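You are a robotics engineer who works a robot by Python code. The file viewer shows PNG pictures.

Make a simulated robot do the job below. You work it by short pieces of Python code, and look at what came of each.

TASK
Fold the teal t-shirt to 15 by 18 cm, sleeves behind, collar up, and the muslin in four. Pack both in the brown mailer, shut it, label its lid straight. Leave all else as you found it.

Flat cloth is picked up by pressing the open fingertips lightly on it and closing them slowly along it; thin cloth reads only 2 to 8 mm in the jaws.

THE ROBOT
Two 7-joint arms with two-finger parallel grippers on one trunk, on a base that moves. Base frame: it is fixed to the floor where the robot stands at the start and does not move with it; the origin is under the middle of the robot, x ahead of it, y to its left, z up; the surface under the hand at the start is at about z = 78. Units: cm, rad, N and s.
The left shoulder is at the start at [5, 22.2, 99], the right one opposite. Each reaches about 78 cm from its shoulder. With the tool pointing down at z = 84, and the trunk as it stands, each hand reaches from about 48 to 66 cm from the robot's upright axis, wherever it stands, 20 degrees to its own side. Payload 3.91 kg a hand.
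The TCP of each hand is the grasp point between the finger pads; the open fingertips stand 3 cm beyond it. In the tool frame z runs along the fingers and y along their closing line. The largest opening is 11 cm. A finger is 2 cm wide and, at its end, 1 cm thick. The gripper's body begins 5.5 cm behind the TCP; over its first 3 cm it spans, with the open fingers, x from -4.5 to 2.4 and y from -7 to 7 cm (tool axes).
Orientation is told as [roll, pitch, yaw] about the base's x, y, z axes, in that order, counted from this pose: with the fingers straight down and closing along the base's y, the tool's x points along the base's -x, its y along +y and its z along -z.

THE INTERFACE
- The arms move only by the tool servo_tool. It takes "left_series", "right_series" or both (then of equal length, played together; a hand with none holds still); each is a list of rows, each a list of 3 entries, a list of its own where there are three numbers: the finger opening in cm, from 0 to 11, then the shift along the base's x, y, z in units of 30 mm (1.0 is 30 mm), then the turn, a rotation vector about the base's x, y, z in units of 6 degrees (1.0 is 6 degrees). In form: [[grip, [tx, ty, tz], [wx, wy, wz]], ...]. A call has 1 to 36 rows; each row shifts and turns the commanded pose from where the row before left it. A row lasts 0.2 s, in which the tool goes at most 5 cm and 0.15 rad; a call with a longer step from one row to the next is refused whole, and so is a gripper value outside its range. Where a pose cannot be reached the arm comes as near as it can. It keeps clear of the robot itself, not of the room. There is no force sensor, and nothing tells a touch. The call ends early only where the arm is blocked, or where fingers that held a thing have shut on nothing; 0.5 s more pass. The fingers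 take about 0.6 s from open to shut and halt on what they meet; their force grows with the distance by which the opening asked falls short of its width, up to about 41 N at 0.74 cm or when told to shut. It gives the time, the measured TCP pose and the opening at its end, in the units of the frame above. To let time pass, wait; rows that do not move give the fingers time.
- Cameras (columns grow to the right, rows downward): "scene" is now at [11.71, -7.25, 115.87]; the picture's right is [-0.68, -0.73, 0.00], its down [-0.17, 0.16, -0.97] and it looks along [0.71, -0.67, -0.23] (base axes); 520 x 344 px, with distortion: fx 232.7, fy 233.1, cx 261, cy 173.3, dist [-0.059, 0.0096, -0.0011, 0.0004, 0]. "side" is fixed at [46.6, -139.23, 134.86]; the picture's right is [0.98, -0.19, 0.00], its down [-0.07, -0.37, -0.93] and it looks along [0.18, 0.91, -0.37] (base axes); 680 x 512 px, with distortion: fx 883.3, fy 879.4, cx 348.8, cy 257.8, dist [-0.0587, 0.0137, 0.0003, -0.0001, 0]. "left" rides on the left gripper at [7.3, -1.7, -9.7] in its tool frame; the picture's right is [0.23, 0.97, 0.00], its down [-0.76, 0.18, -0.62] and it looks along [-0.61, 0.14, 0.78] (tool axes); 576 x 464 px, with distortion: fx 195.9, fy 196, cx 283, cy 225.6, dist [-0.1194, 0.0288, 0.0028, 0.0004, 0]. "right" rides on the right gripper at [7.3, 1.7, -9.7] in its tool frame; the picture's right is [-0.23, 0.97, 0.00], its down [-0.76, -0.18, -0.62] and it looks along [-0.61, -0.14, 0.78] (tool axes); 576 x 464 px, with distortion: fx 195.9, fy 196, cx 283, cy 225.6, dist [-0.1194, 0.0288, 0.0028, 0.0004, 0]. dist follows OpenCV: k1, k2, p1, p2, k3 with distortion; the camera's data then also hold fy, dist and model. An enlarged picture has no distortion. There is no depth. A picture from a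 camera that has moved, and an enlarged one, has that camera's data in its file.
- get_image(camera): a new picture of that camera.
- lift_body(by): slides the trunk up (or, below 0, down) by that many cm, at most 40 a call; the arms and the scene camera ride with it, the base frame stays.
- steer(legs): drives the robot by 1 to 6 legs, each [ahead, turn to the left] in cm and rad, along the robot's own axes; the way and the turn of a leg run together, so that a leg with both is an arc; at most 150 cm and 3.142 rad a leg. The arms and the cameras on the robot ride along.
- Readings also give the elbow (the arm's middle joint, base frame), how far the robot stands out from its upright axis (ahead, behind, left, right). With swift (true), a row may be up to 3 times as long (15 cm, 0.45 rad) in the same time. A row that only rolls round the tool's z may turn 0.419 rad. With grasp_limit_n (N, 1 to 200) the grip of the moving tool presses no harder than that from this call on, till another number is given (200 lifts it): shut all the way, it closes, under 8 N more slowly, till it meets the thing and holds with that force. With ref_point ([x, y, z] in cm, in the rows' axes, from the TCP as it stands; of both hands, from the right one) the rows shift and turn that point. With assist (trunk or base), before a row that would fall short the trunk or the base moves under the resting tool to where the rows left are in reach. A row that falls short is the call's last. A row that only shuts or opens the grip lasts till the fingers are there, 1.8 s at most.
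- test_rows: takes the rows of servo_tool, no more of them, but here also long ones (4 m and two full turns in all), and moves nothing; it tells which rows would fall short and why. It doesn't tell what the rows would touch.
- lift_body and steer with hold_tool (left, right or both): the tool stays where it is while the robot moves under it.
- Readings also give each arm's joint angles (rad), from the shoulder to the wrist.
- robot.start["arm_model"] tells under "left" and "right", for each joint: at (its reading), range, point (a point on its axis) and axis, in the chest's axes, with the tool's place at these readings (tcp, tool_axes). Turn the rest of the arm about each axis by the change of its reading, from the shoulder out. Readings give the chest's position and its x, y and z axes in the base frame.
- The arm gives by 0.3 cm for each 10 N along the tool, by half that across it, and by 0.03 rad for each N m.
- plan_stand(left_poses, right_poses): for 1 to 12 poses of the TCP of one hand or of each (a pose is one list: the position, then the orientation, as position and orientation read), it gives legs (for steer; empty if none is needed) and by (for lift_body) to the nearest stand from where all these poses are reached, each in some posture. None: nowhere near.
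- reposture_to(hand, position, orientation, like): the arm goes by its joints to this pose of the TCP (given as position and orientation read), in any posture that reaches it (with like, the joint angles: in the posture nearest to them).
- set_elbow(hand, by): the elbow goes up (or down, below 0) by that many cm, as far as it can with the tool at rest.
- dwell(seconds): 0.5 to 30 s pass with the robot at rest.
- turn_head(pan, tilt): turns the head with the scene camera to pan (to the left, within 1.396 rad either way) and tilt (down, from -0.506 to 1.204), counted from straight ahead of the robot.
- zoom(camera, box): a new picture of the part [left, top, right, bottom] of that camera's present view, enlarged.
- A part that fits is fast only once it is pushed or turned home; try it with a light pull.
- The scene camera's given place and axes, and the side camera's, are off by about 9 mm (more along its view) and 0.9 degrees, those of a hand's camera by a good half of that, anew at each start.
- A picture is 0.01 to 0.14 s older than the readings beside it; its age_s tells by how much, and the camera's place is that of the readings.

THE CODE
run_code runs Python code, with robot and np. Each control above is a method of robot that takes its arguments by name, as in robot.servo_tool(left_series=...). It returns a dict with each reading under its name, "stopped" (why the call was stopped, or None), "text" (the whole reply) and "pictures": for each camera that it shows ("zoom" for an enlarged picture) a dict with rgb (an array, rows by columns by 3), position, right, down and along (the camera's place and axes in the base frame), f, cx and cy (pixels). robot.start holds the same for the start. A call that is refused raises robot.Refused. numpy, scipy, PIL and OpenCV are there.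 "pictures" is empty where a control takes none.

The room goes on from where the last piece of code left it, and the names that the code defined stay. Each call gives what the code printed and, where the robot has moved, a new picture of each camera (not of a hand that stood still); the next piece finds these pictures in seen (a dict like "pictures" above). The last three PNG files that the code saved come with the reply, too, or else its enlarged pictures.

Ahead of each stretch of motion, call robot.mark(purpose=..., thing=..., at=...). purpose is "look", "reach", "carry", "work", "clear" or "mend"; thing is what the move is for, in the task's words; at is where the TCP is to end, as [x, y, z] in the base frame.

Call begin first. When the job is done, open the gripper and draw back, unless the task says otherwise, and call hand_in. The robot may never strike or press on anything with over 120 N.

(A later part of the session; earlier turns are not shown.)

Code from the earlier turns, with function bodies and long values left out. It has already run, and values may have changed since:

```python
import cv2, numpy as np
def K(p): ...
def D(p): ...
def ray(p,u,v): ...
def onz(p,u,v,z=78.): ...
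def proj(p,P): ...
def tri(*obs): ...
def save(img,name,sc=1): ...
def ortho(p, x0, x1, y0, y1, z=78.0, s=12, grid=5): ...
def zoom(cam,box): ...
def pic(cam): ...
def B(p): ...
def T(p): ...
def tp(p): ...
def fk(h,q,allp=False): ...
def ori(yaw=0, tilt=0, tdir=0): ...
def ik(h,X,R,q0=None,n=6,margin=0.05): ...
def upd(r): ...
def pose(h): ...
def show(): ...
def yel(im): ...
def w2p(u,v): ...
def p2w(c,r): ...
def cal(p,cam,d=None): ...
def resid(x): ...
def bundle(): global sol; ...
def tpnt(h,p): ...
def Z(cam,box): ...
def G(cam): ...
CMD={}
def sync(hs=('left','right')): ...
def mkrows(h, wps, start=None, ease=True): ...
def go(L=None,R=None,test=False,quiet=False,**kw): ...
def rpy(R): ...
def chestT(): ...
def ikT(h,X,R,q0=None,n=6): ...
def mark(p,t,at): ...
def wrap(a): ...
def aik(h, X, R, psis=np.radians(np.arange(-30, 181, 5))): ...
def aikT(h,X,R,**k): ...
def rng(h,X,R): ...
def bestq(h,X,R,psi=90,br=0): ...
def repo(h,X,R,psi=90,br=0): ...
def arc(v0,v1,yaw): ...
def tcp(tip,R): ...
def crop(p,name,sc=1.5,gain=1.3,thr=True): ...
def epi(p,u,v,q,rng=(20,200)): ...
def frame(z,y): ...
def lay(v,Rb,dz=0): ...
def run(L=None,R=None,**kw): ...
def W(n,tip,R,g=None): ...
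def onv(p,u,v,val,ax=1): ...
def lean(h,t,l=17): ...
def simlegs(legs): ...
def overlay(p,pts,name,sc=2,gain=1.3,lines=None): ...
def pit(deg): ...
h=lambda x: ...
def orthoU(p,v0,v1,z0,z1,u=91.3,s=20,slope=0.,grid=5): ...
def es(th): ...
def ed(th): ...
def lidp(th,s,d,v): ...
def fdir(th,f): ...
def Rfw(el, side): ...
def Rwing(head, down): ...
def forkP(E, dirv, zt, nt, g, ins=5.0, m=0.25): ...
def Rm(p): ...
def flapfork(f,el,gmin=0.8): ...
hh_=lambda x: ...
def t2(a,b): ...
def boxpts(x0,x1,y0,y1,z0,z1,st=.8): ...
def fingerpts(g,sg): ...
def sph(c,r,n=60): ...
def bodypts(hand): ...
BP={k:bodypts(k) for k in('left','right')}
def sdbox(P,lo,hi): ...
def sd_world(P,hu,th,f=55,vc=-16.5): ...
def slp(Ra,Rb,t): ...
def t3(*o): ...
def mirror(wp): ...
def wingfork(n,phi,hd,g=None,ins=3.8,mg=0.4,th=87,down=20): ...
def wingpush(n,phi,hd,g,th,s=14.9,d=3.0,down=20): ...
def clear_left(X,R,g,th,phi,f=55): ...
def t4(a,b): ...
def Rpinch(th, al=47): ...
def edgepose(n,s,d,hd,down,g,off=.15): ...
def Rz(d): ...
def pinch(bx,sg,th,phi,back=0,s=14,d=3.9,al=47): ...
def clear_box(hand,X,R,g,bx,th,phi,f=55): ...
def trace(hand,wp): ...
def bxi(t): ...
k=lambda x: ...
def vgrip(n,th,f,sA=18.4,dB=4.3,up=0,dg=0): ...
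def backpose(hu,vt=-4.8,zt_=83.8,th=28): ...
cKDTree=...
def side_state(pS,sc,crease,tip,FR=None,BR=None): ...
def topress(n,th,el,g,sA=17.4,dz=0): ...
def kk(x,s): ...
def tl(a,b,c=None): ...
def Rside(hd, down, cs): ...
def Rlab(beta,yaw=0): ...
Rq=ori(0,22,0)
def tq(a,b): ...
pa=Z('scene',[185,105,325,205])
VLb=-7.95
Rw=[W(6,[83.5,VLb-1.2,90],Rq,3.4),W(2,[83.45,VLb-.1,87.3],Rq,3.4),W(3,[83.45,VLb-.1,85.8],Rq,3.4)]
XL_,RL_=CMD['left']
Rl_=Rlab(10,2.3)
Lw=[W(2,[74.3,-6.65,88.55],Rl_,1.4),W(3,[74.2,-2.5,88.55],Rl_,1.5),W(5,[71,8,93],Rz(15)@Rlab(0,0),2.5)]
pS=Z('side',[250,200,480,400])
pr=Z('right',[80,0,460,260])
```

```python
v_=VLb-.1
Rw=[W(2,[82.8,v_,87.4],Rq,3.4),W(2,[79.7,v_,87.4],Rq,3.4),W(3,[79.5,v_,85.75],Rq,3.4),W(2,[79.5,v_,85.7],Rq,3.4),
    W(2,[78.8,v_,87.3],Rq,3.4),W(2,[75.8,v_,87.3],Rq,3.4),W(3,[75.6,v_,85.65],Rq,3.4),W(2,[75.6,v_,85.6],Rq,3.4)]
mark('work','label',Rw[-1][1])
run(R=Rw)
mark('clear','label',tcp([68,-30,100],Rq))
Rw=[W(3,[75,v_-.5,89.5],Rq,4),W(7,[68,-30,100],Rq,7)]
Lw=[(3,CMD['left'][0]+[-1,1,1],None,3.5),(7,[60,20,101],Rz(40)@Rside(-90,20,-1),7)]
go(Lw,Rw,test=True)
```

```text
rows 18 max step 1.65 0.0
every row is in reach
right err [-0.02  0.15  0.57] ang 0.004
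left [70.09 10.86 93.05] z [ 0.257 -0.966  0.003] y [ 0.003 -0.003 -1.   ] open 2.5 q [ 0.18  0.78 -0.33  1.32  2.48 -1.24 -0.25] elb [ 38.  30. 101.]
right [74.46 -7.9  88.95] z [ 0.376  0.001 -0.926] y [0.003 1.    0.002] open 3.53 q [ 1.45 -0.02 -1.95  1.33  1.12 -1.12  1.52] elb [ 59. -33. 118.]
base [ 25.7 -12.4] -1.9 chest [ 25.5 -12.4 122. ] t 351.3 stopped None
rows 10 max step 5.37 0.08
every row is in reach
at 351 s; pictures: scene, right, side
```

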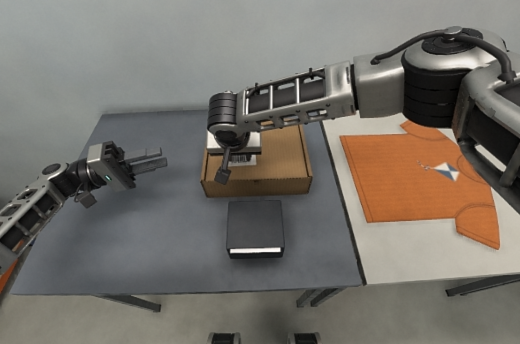

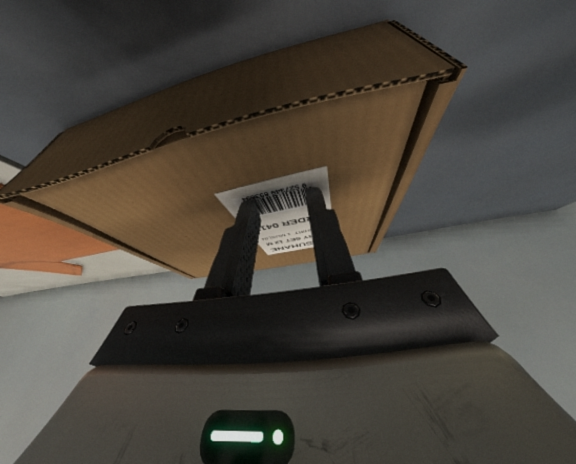

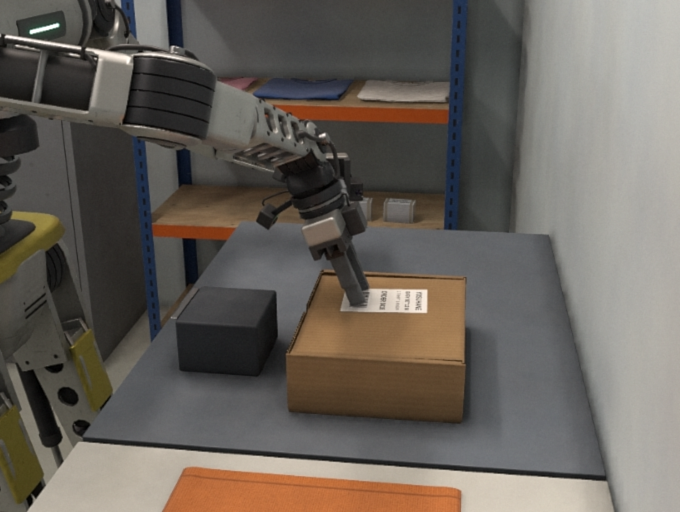

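```python
Rw=[W(3,[75,v_-.5,89.5],Rq,4),W(9,[67,-30,100],Rq,7)]
Lw=[(3,CMD['left'][0]+[-1,1,1],None,3.5),(9,[60,20,101],Rz(40)@Rside(-90,20,-1),7)]
mark('clear','label',Rw[-1][1])
run(Lw,Rw)
pS=Z('side',[270,250,480,430]); crop(pS,'c.png',1.8,1.1)
pa=Z('scene',[185,105,325,205]); crop(pa,'a.png',2.4,1.0)
save(ortho(pa,66,92,-28,4,85.7,30,0),'b.png')
```

```text
rows 12 max step 4.27 0.062
every row is in reach
left err [-0.1  -0.12 -0.01] ang 0.004
right err [-0.07  0.2   0.03] ang 0.003
left [ 59.9   19.88 100.99] z [ 0.604 -0.721 -0.34 ] y [-0.217  0.262 -0.94 ] open 7.0 q [-0.92  0.94  0.69  2.09  2.25 -0.79  0.23] elb [ 20.  35. 111.]
right [ 65.8  -29.8  102.81] z [ 0.375 -0.003 -0.927] y [ 0.001  1.    -0.003] open 7.03 q [ 1.85  0.85 -1.94  2.24  1.23 -1.26  1.43] elb [ 50. -56. 127.]
base [ 25.7 -12.4] -1.9 chest [ 25.6 -12.3 122.1] t 354.8 stopped None
at 355 s; pictures: scene, right, left, side, c.png, a.png, b.png
```

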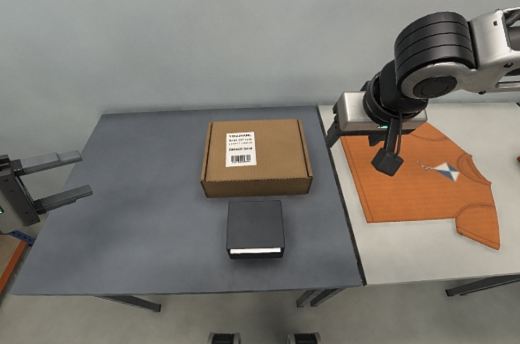

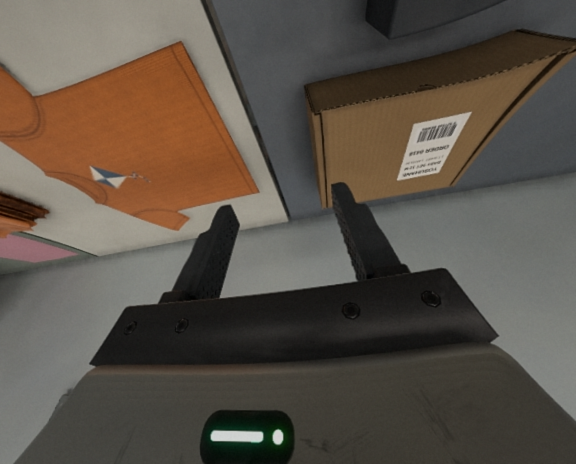

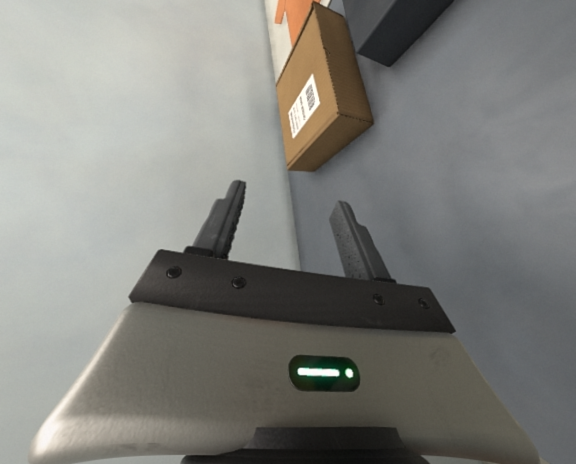

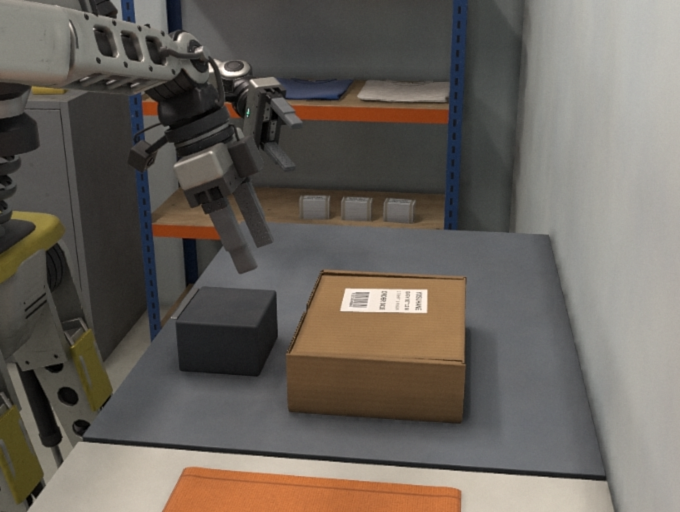

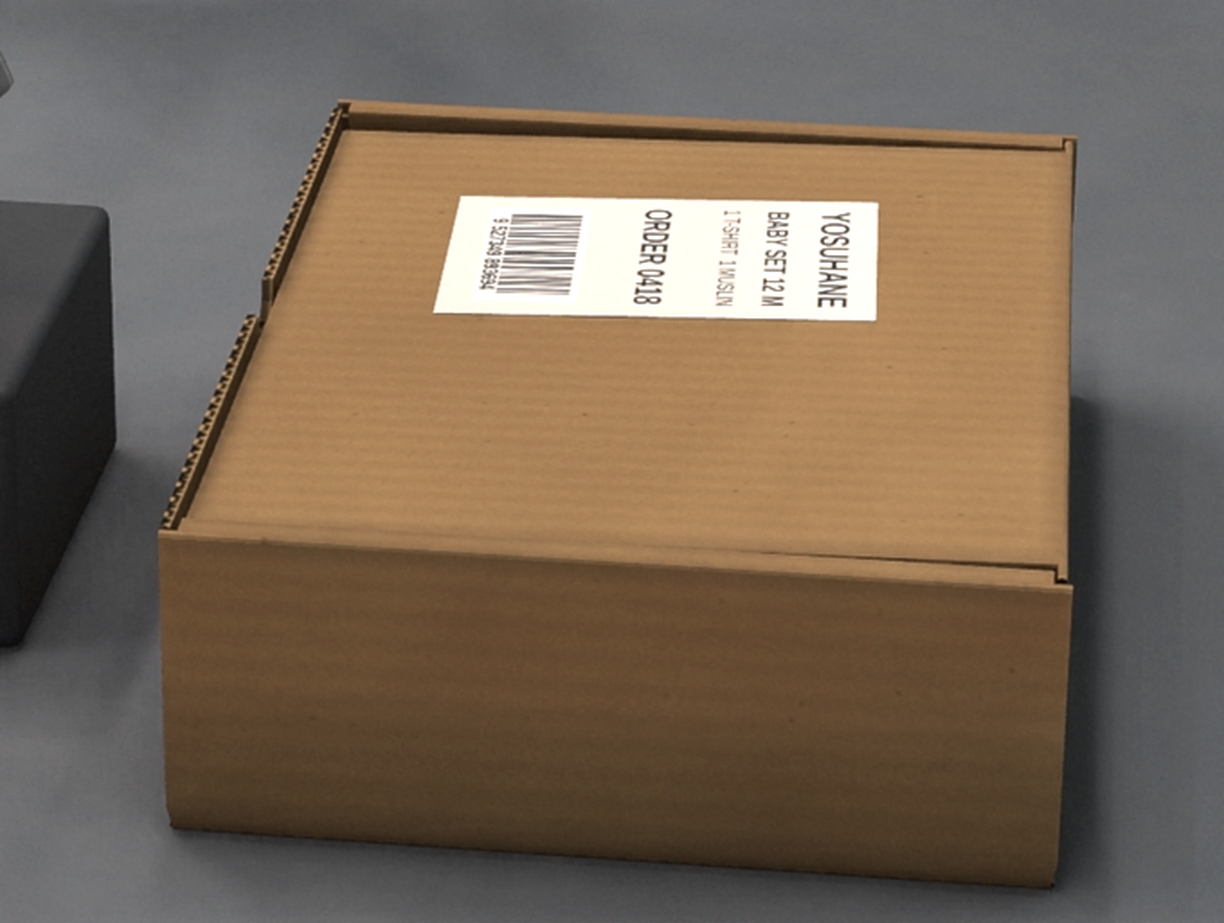

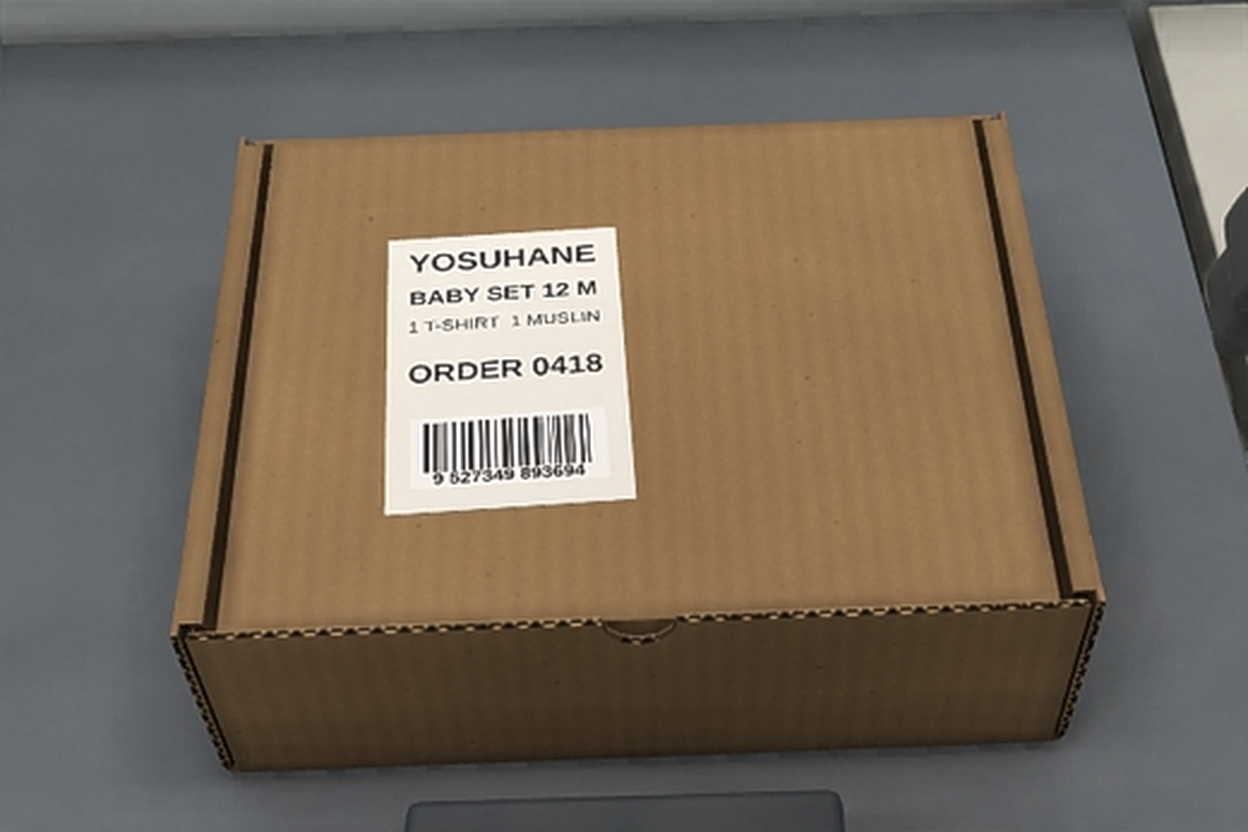

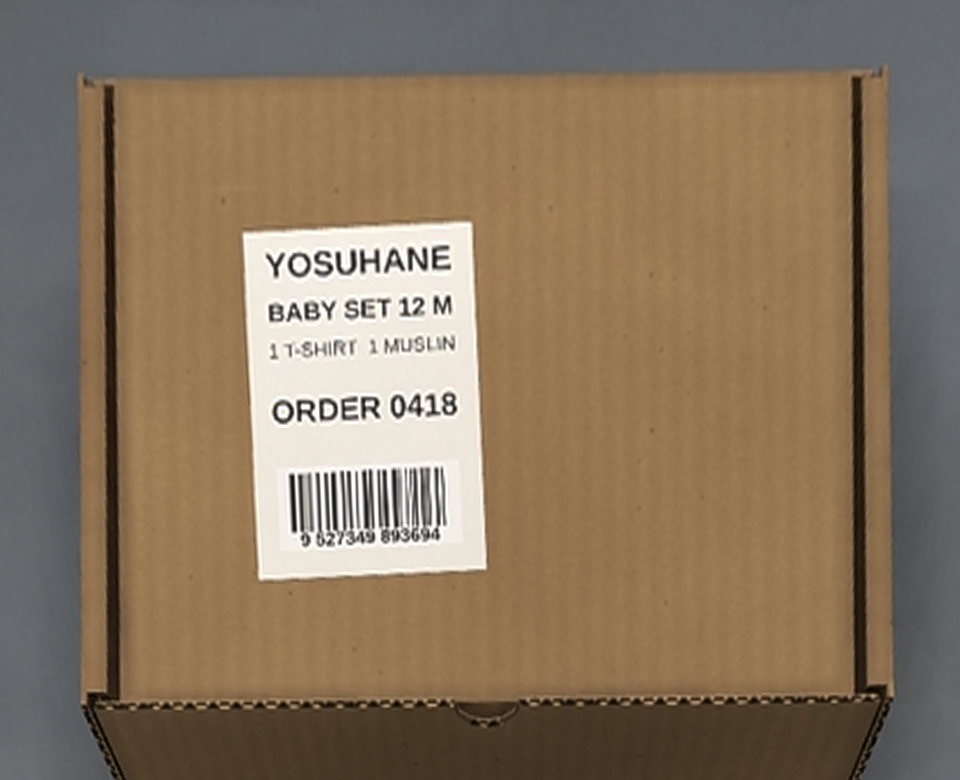

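```python
Lc=[onz(pa,kk(x,2.4),kk(y,2.4),z) for x,y,z in[(388,241,85.85),(615,227,85.85),(636,498,85.55),(385,515,85.55)]]
print(np.round(Lc,2))
for i,j in((3,0),(2,1)): e=Lc[j]-Lc[i]; print(np.degrees(np.arctan2(e[1],e[0])).round(2)-.45)
for i,j in((1,0),(2,3)): e=Lc[j]-Lc[i]; print(np.degrees(np.arctan2(-e[0],e[1])).round(2)-.45)
r=upd(robot.dwell(seconds=4))
pl=Z('left',[255,0,385,180]); crop(pl,'a.png',2,1.2)
pS2=Z('side',[270,250,480,430]); crop(pS2,'c.png',1.5,1.1)
print('change',np.abs(cv2.GaussianBlur(pS2['rgb'].astype(float)-pS['rgb'],(0,0),2)).max())
save(G('side')['rgb'],'b.png',1.3)
```

```text
[[ 84.08  -4.12  85.85]
 [ 84.45 -11.73  85.85]
 [ 73.16 -12.22  85.55]
 [ 72.79  -4.63  85.55]]
2.11
2.04
2.32
2.3499999999999996
change 2.193898675434436
at 359 s; pictures: scene, side, a.png, c.png, b.png
```

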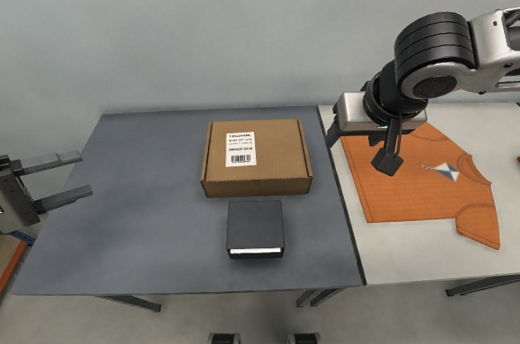

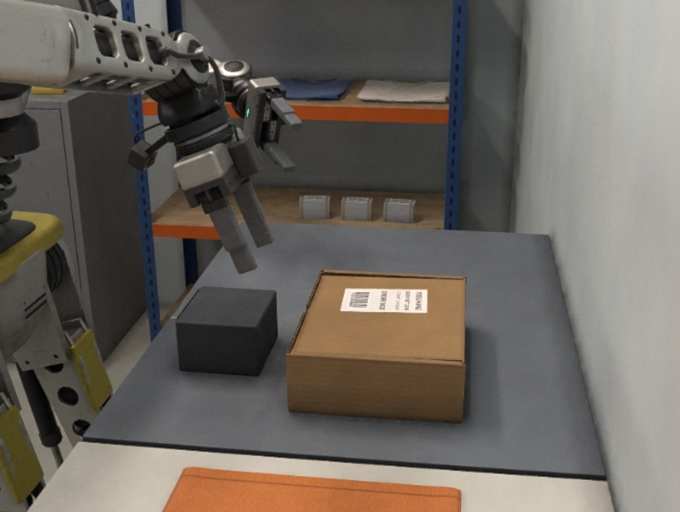

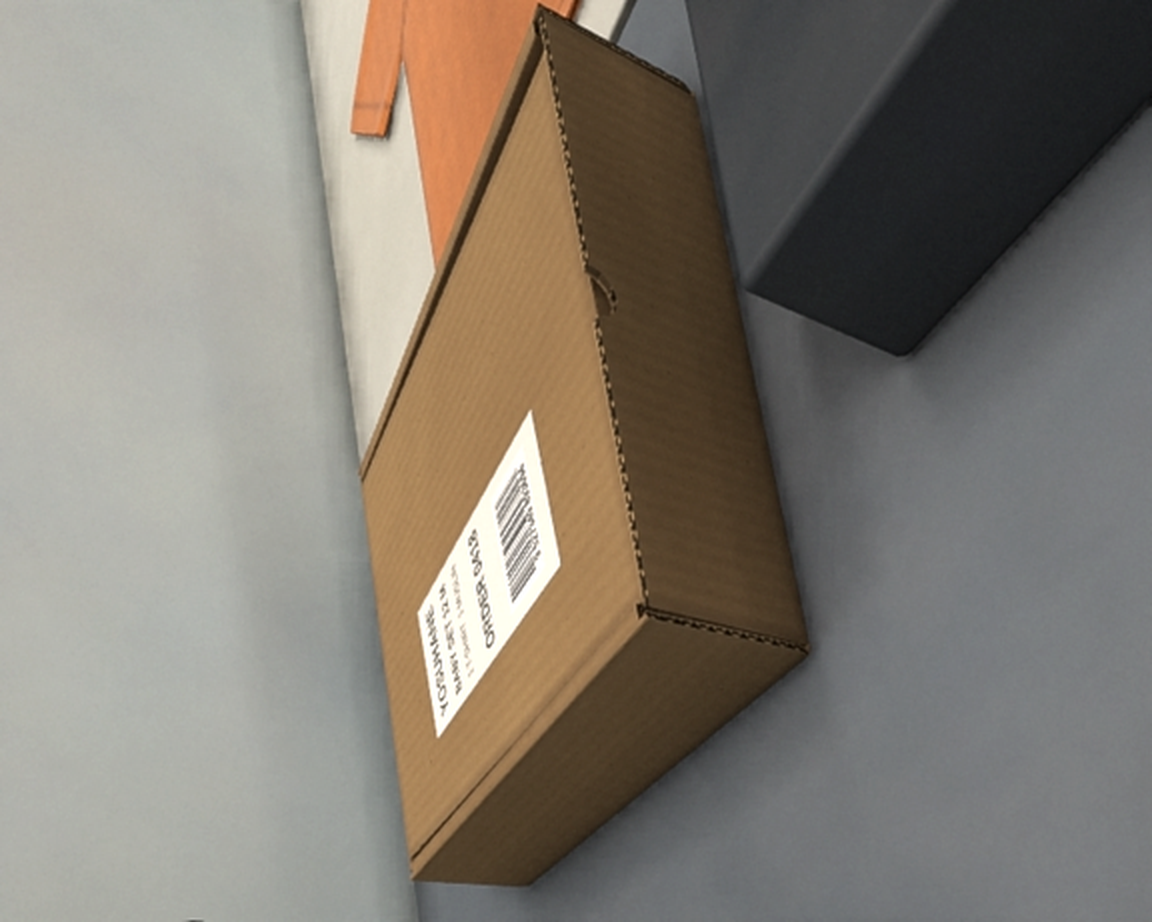

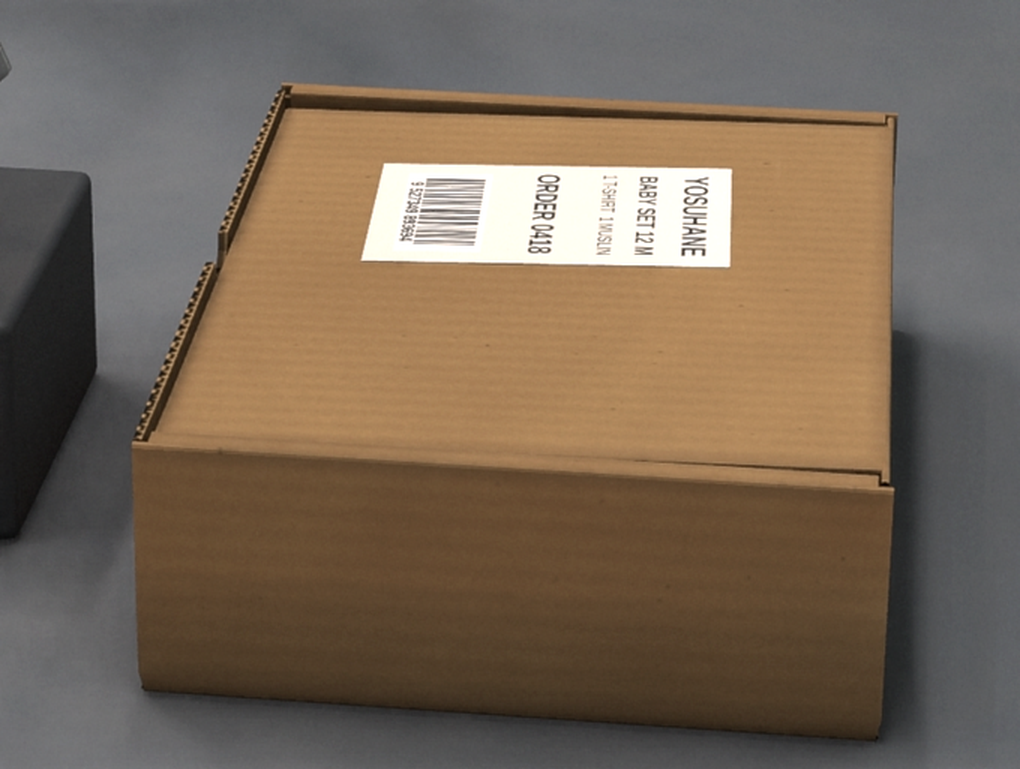

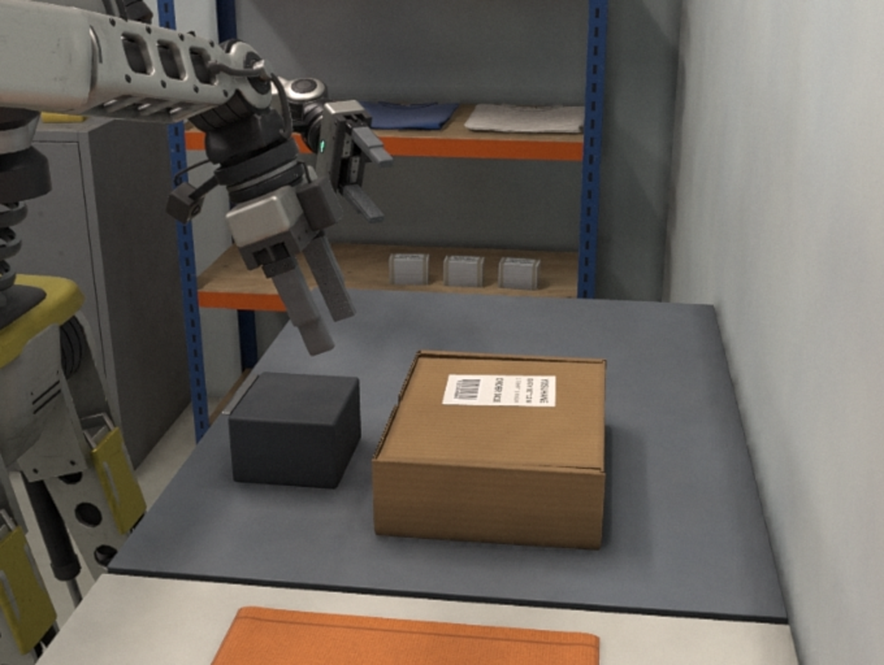

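Request:
hand_in()

```text
Handed in.
```

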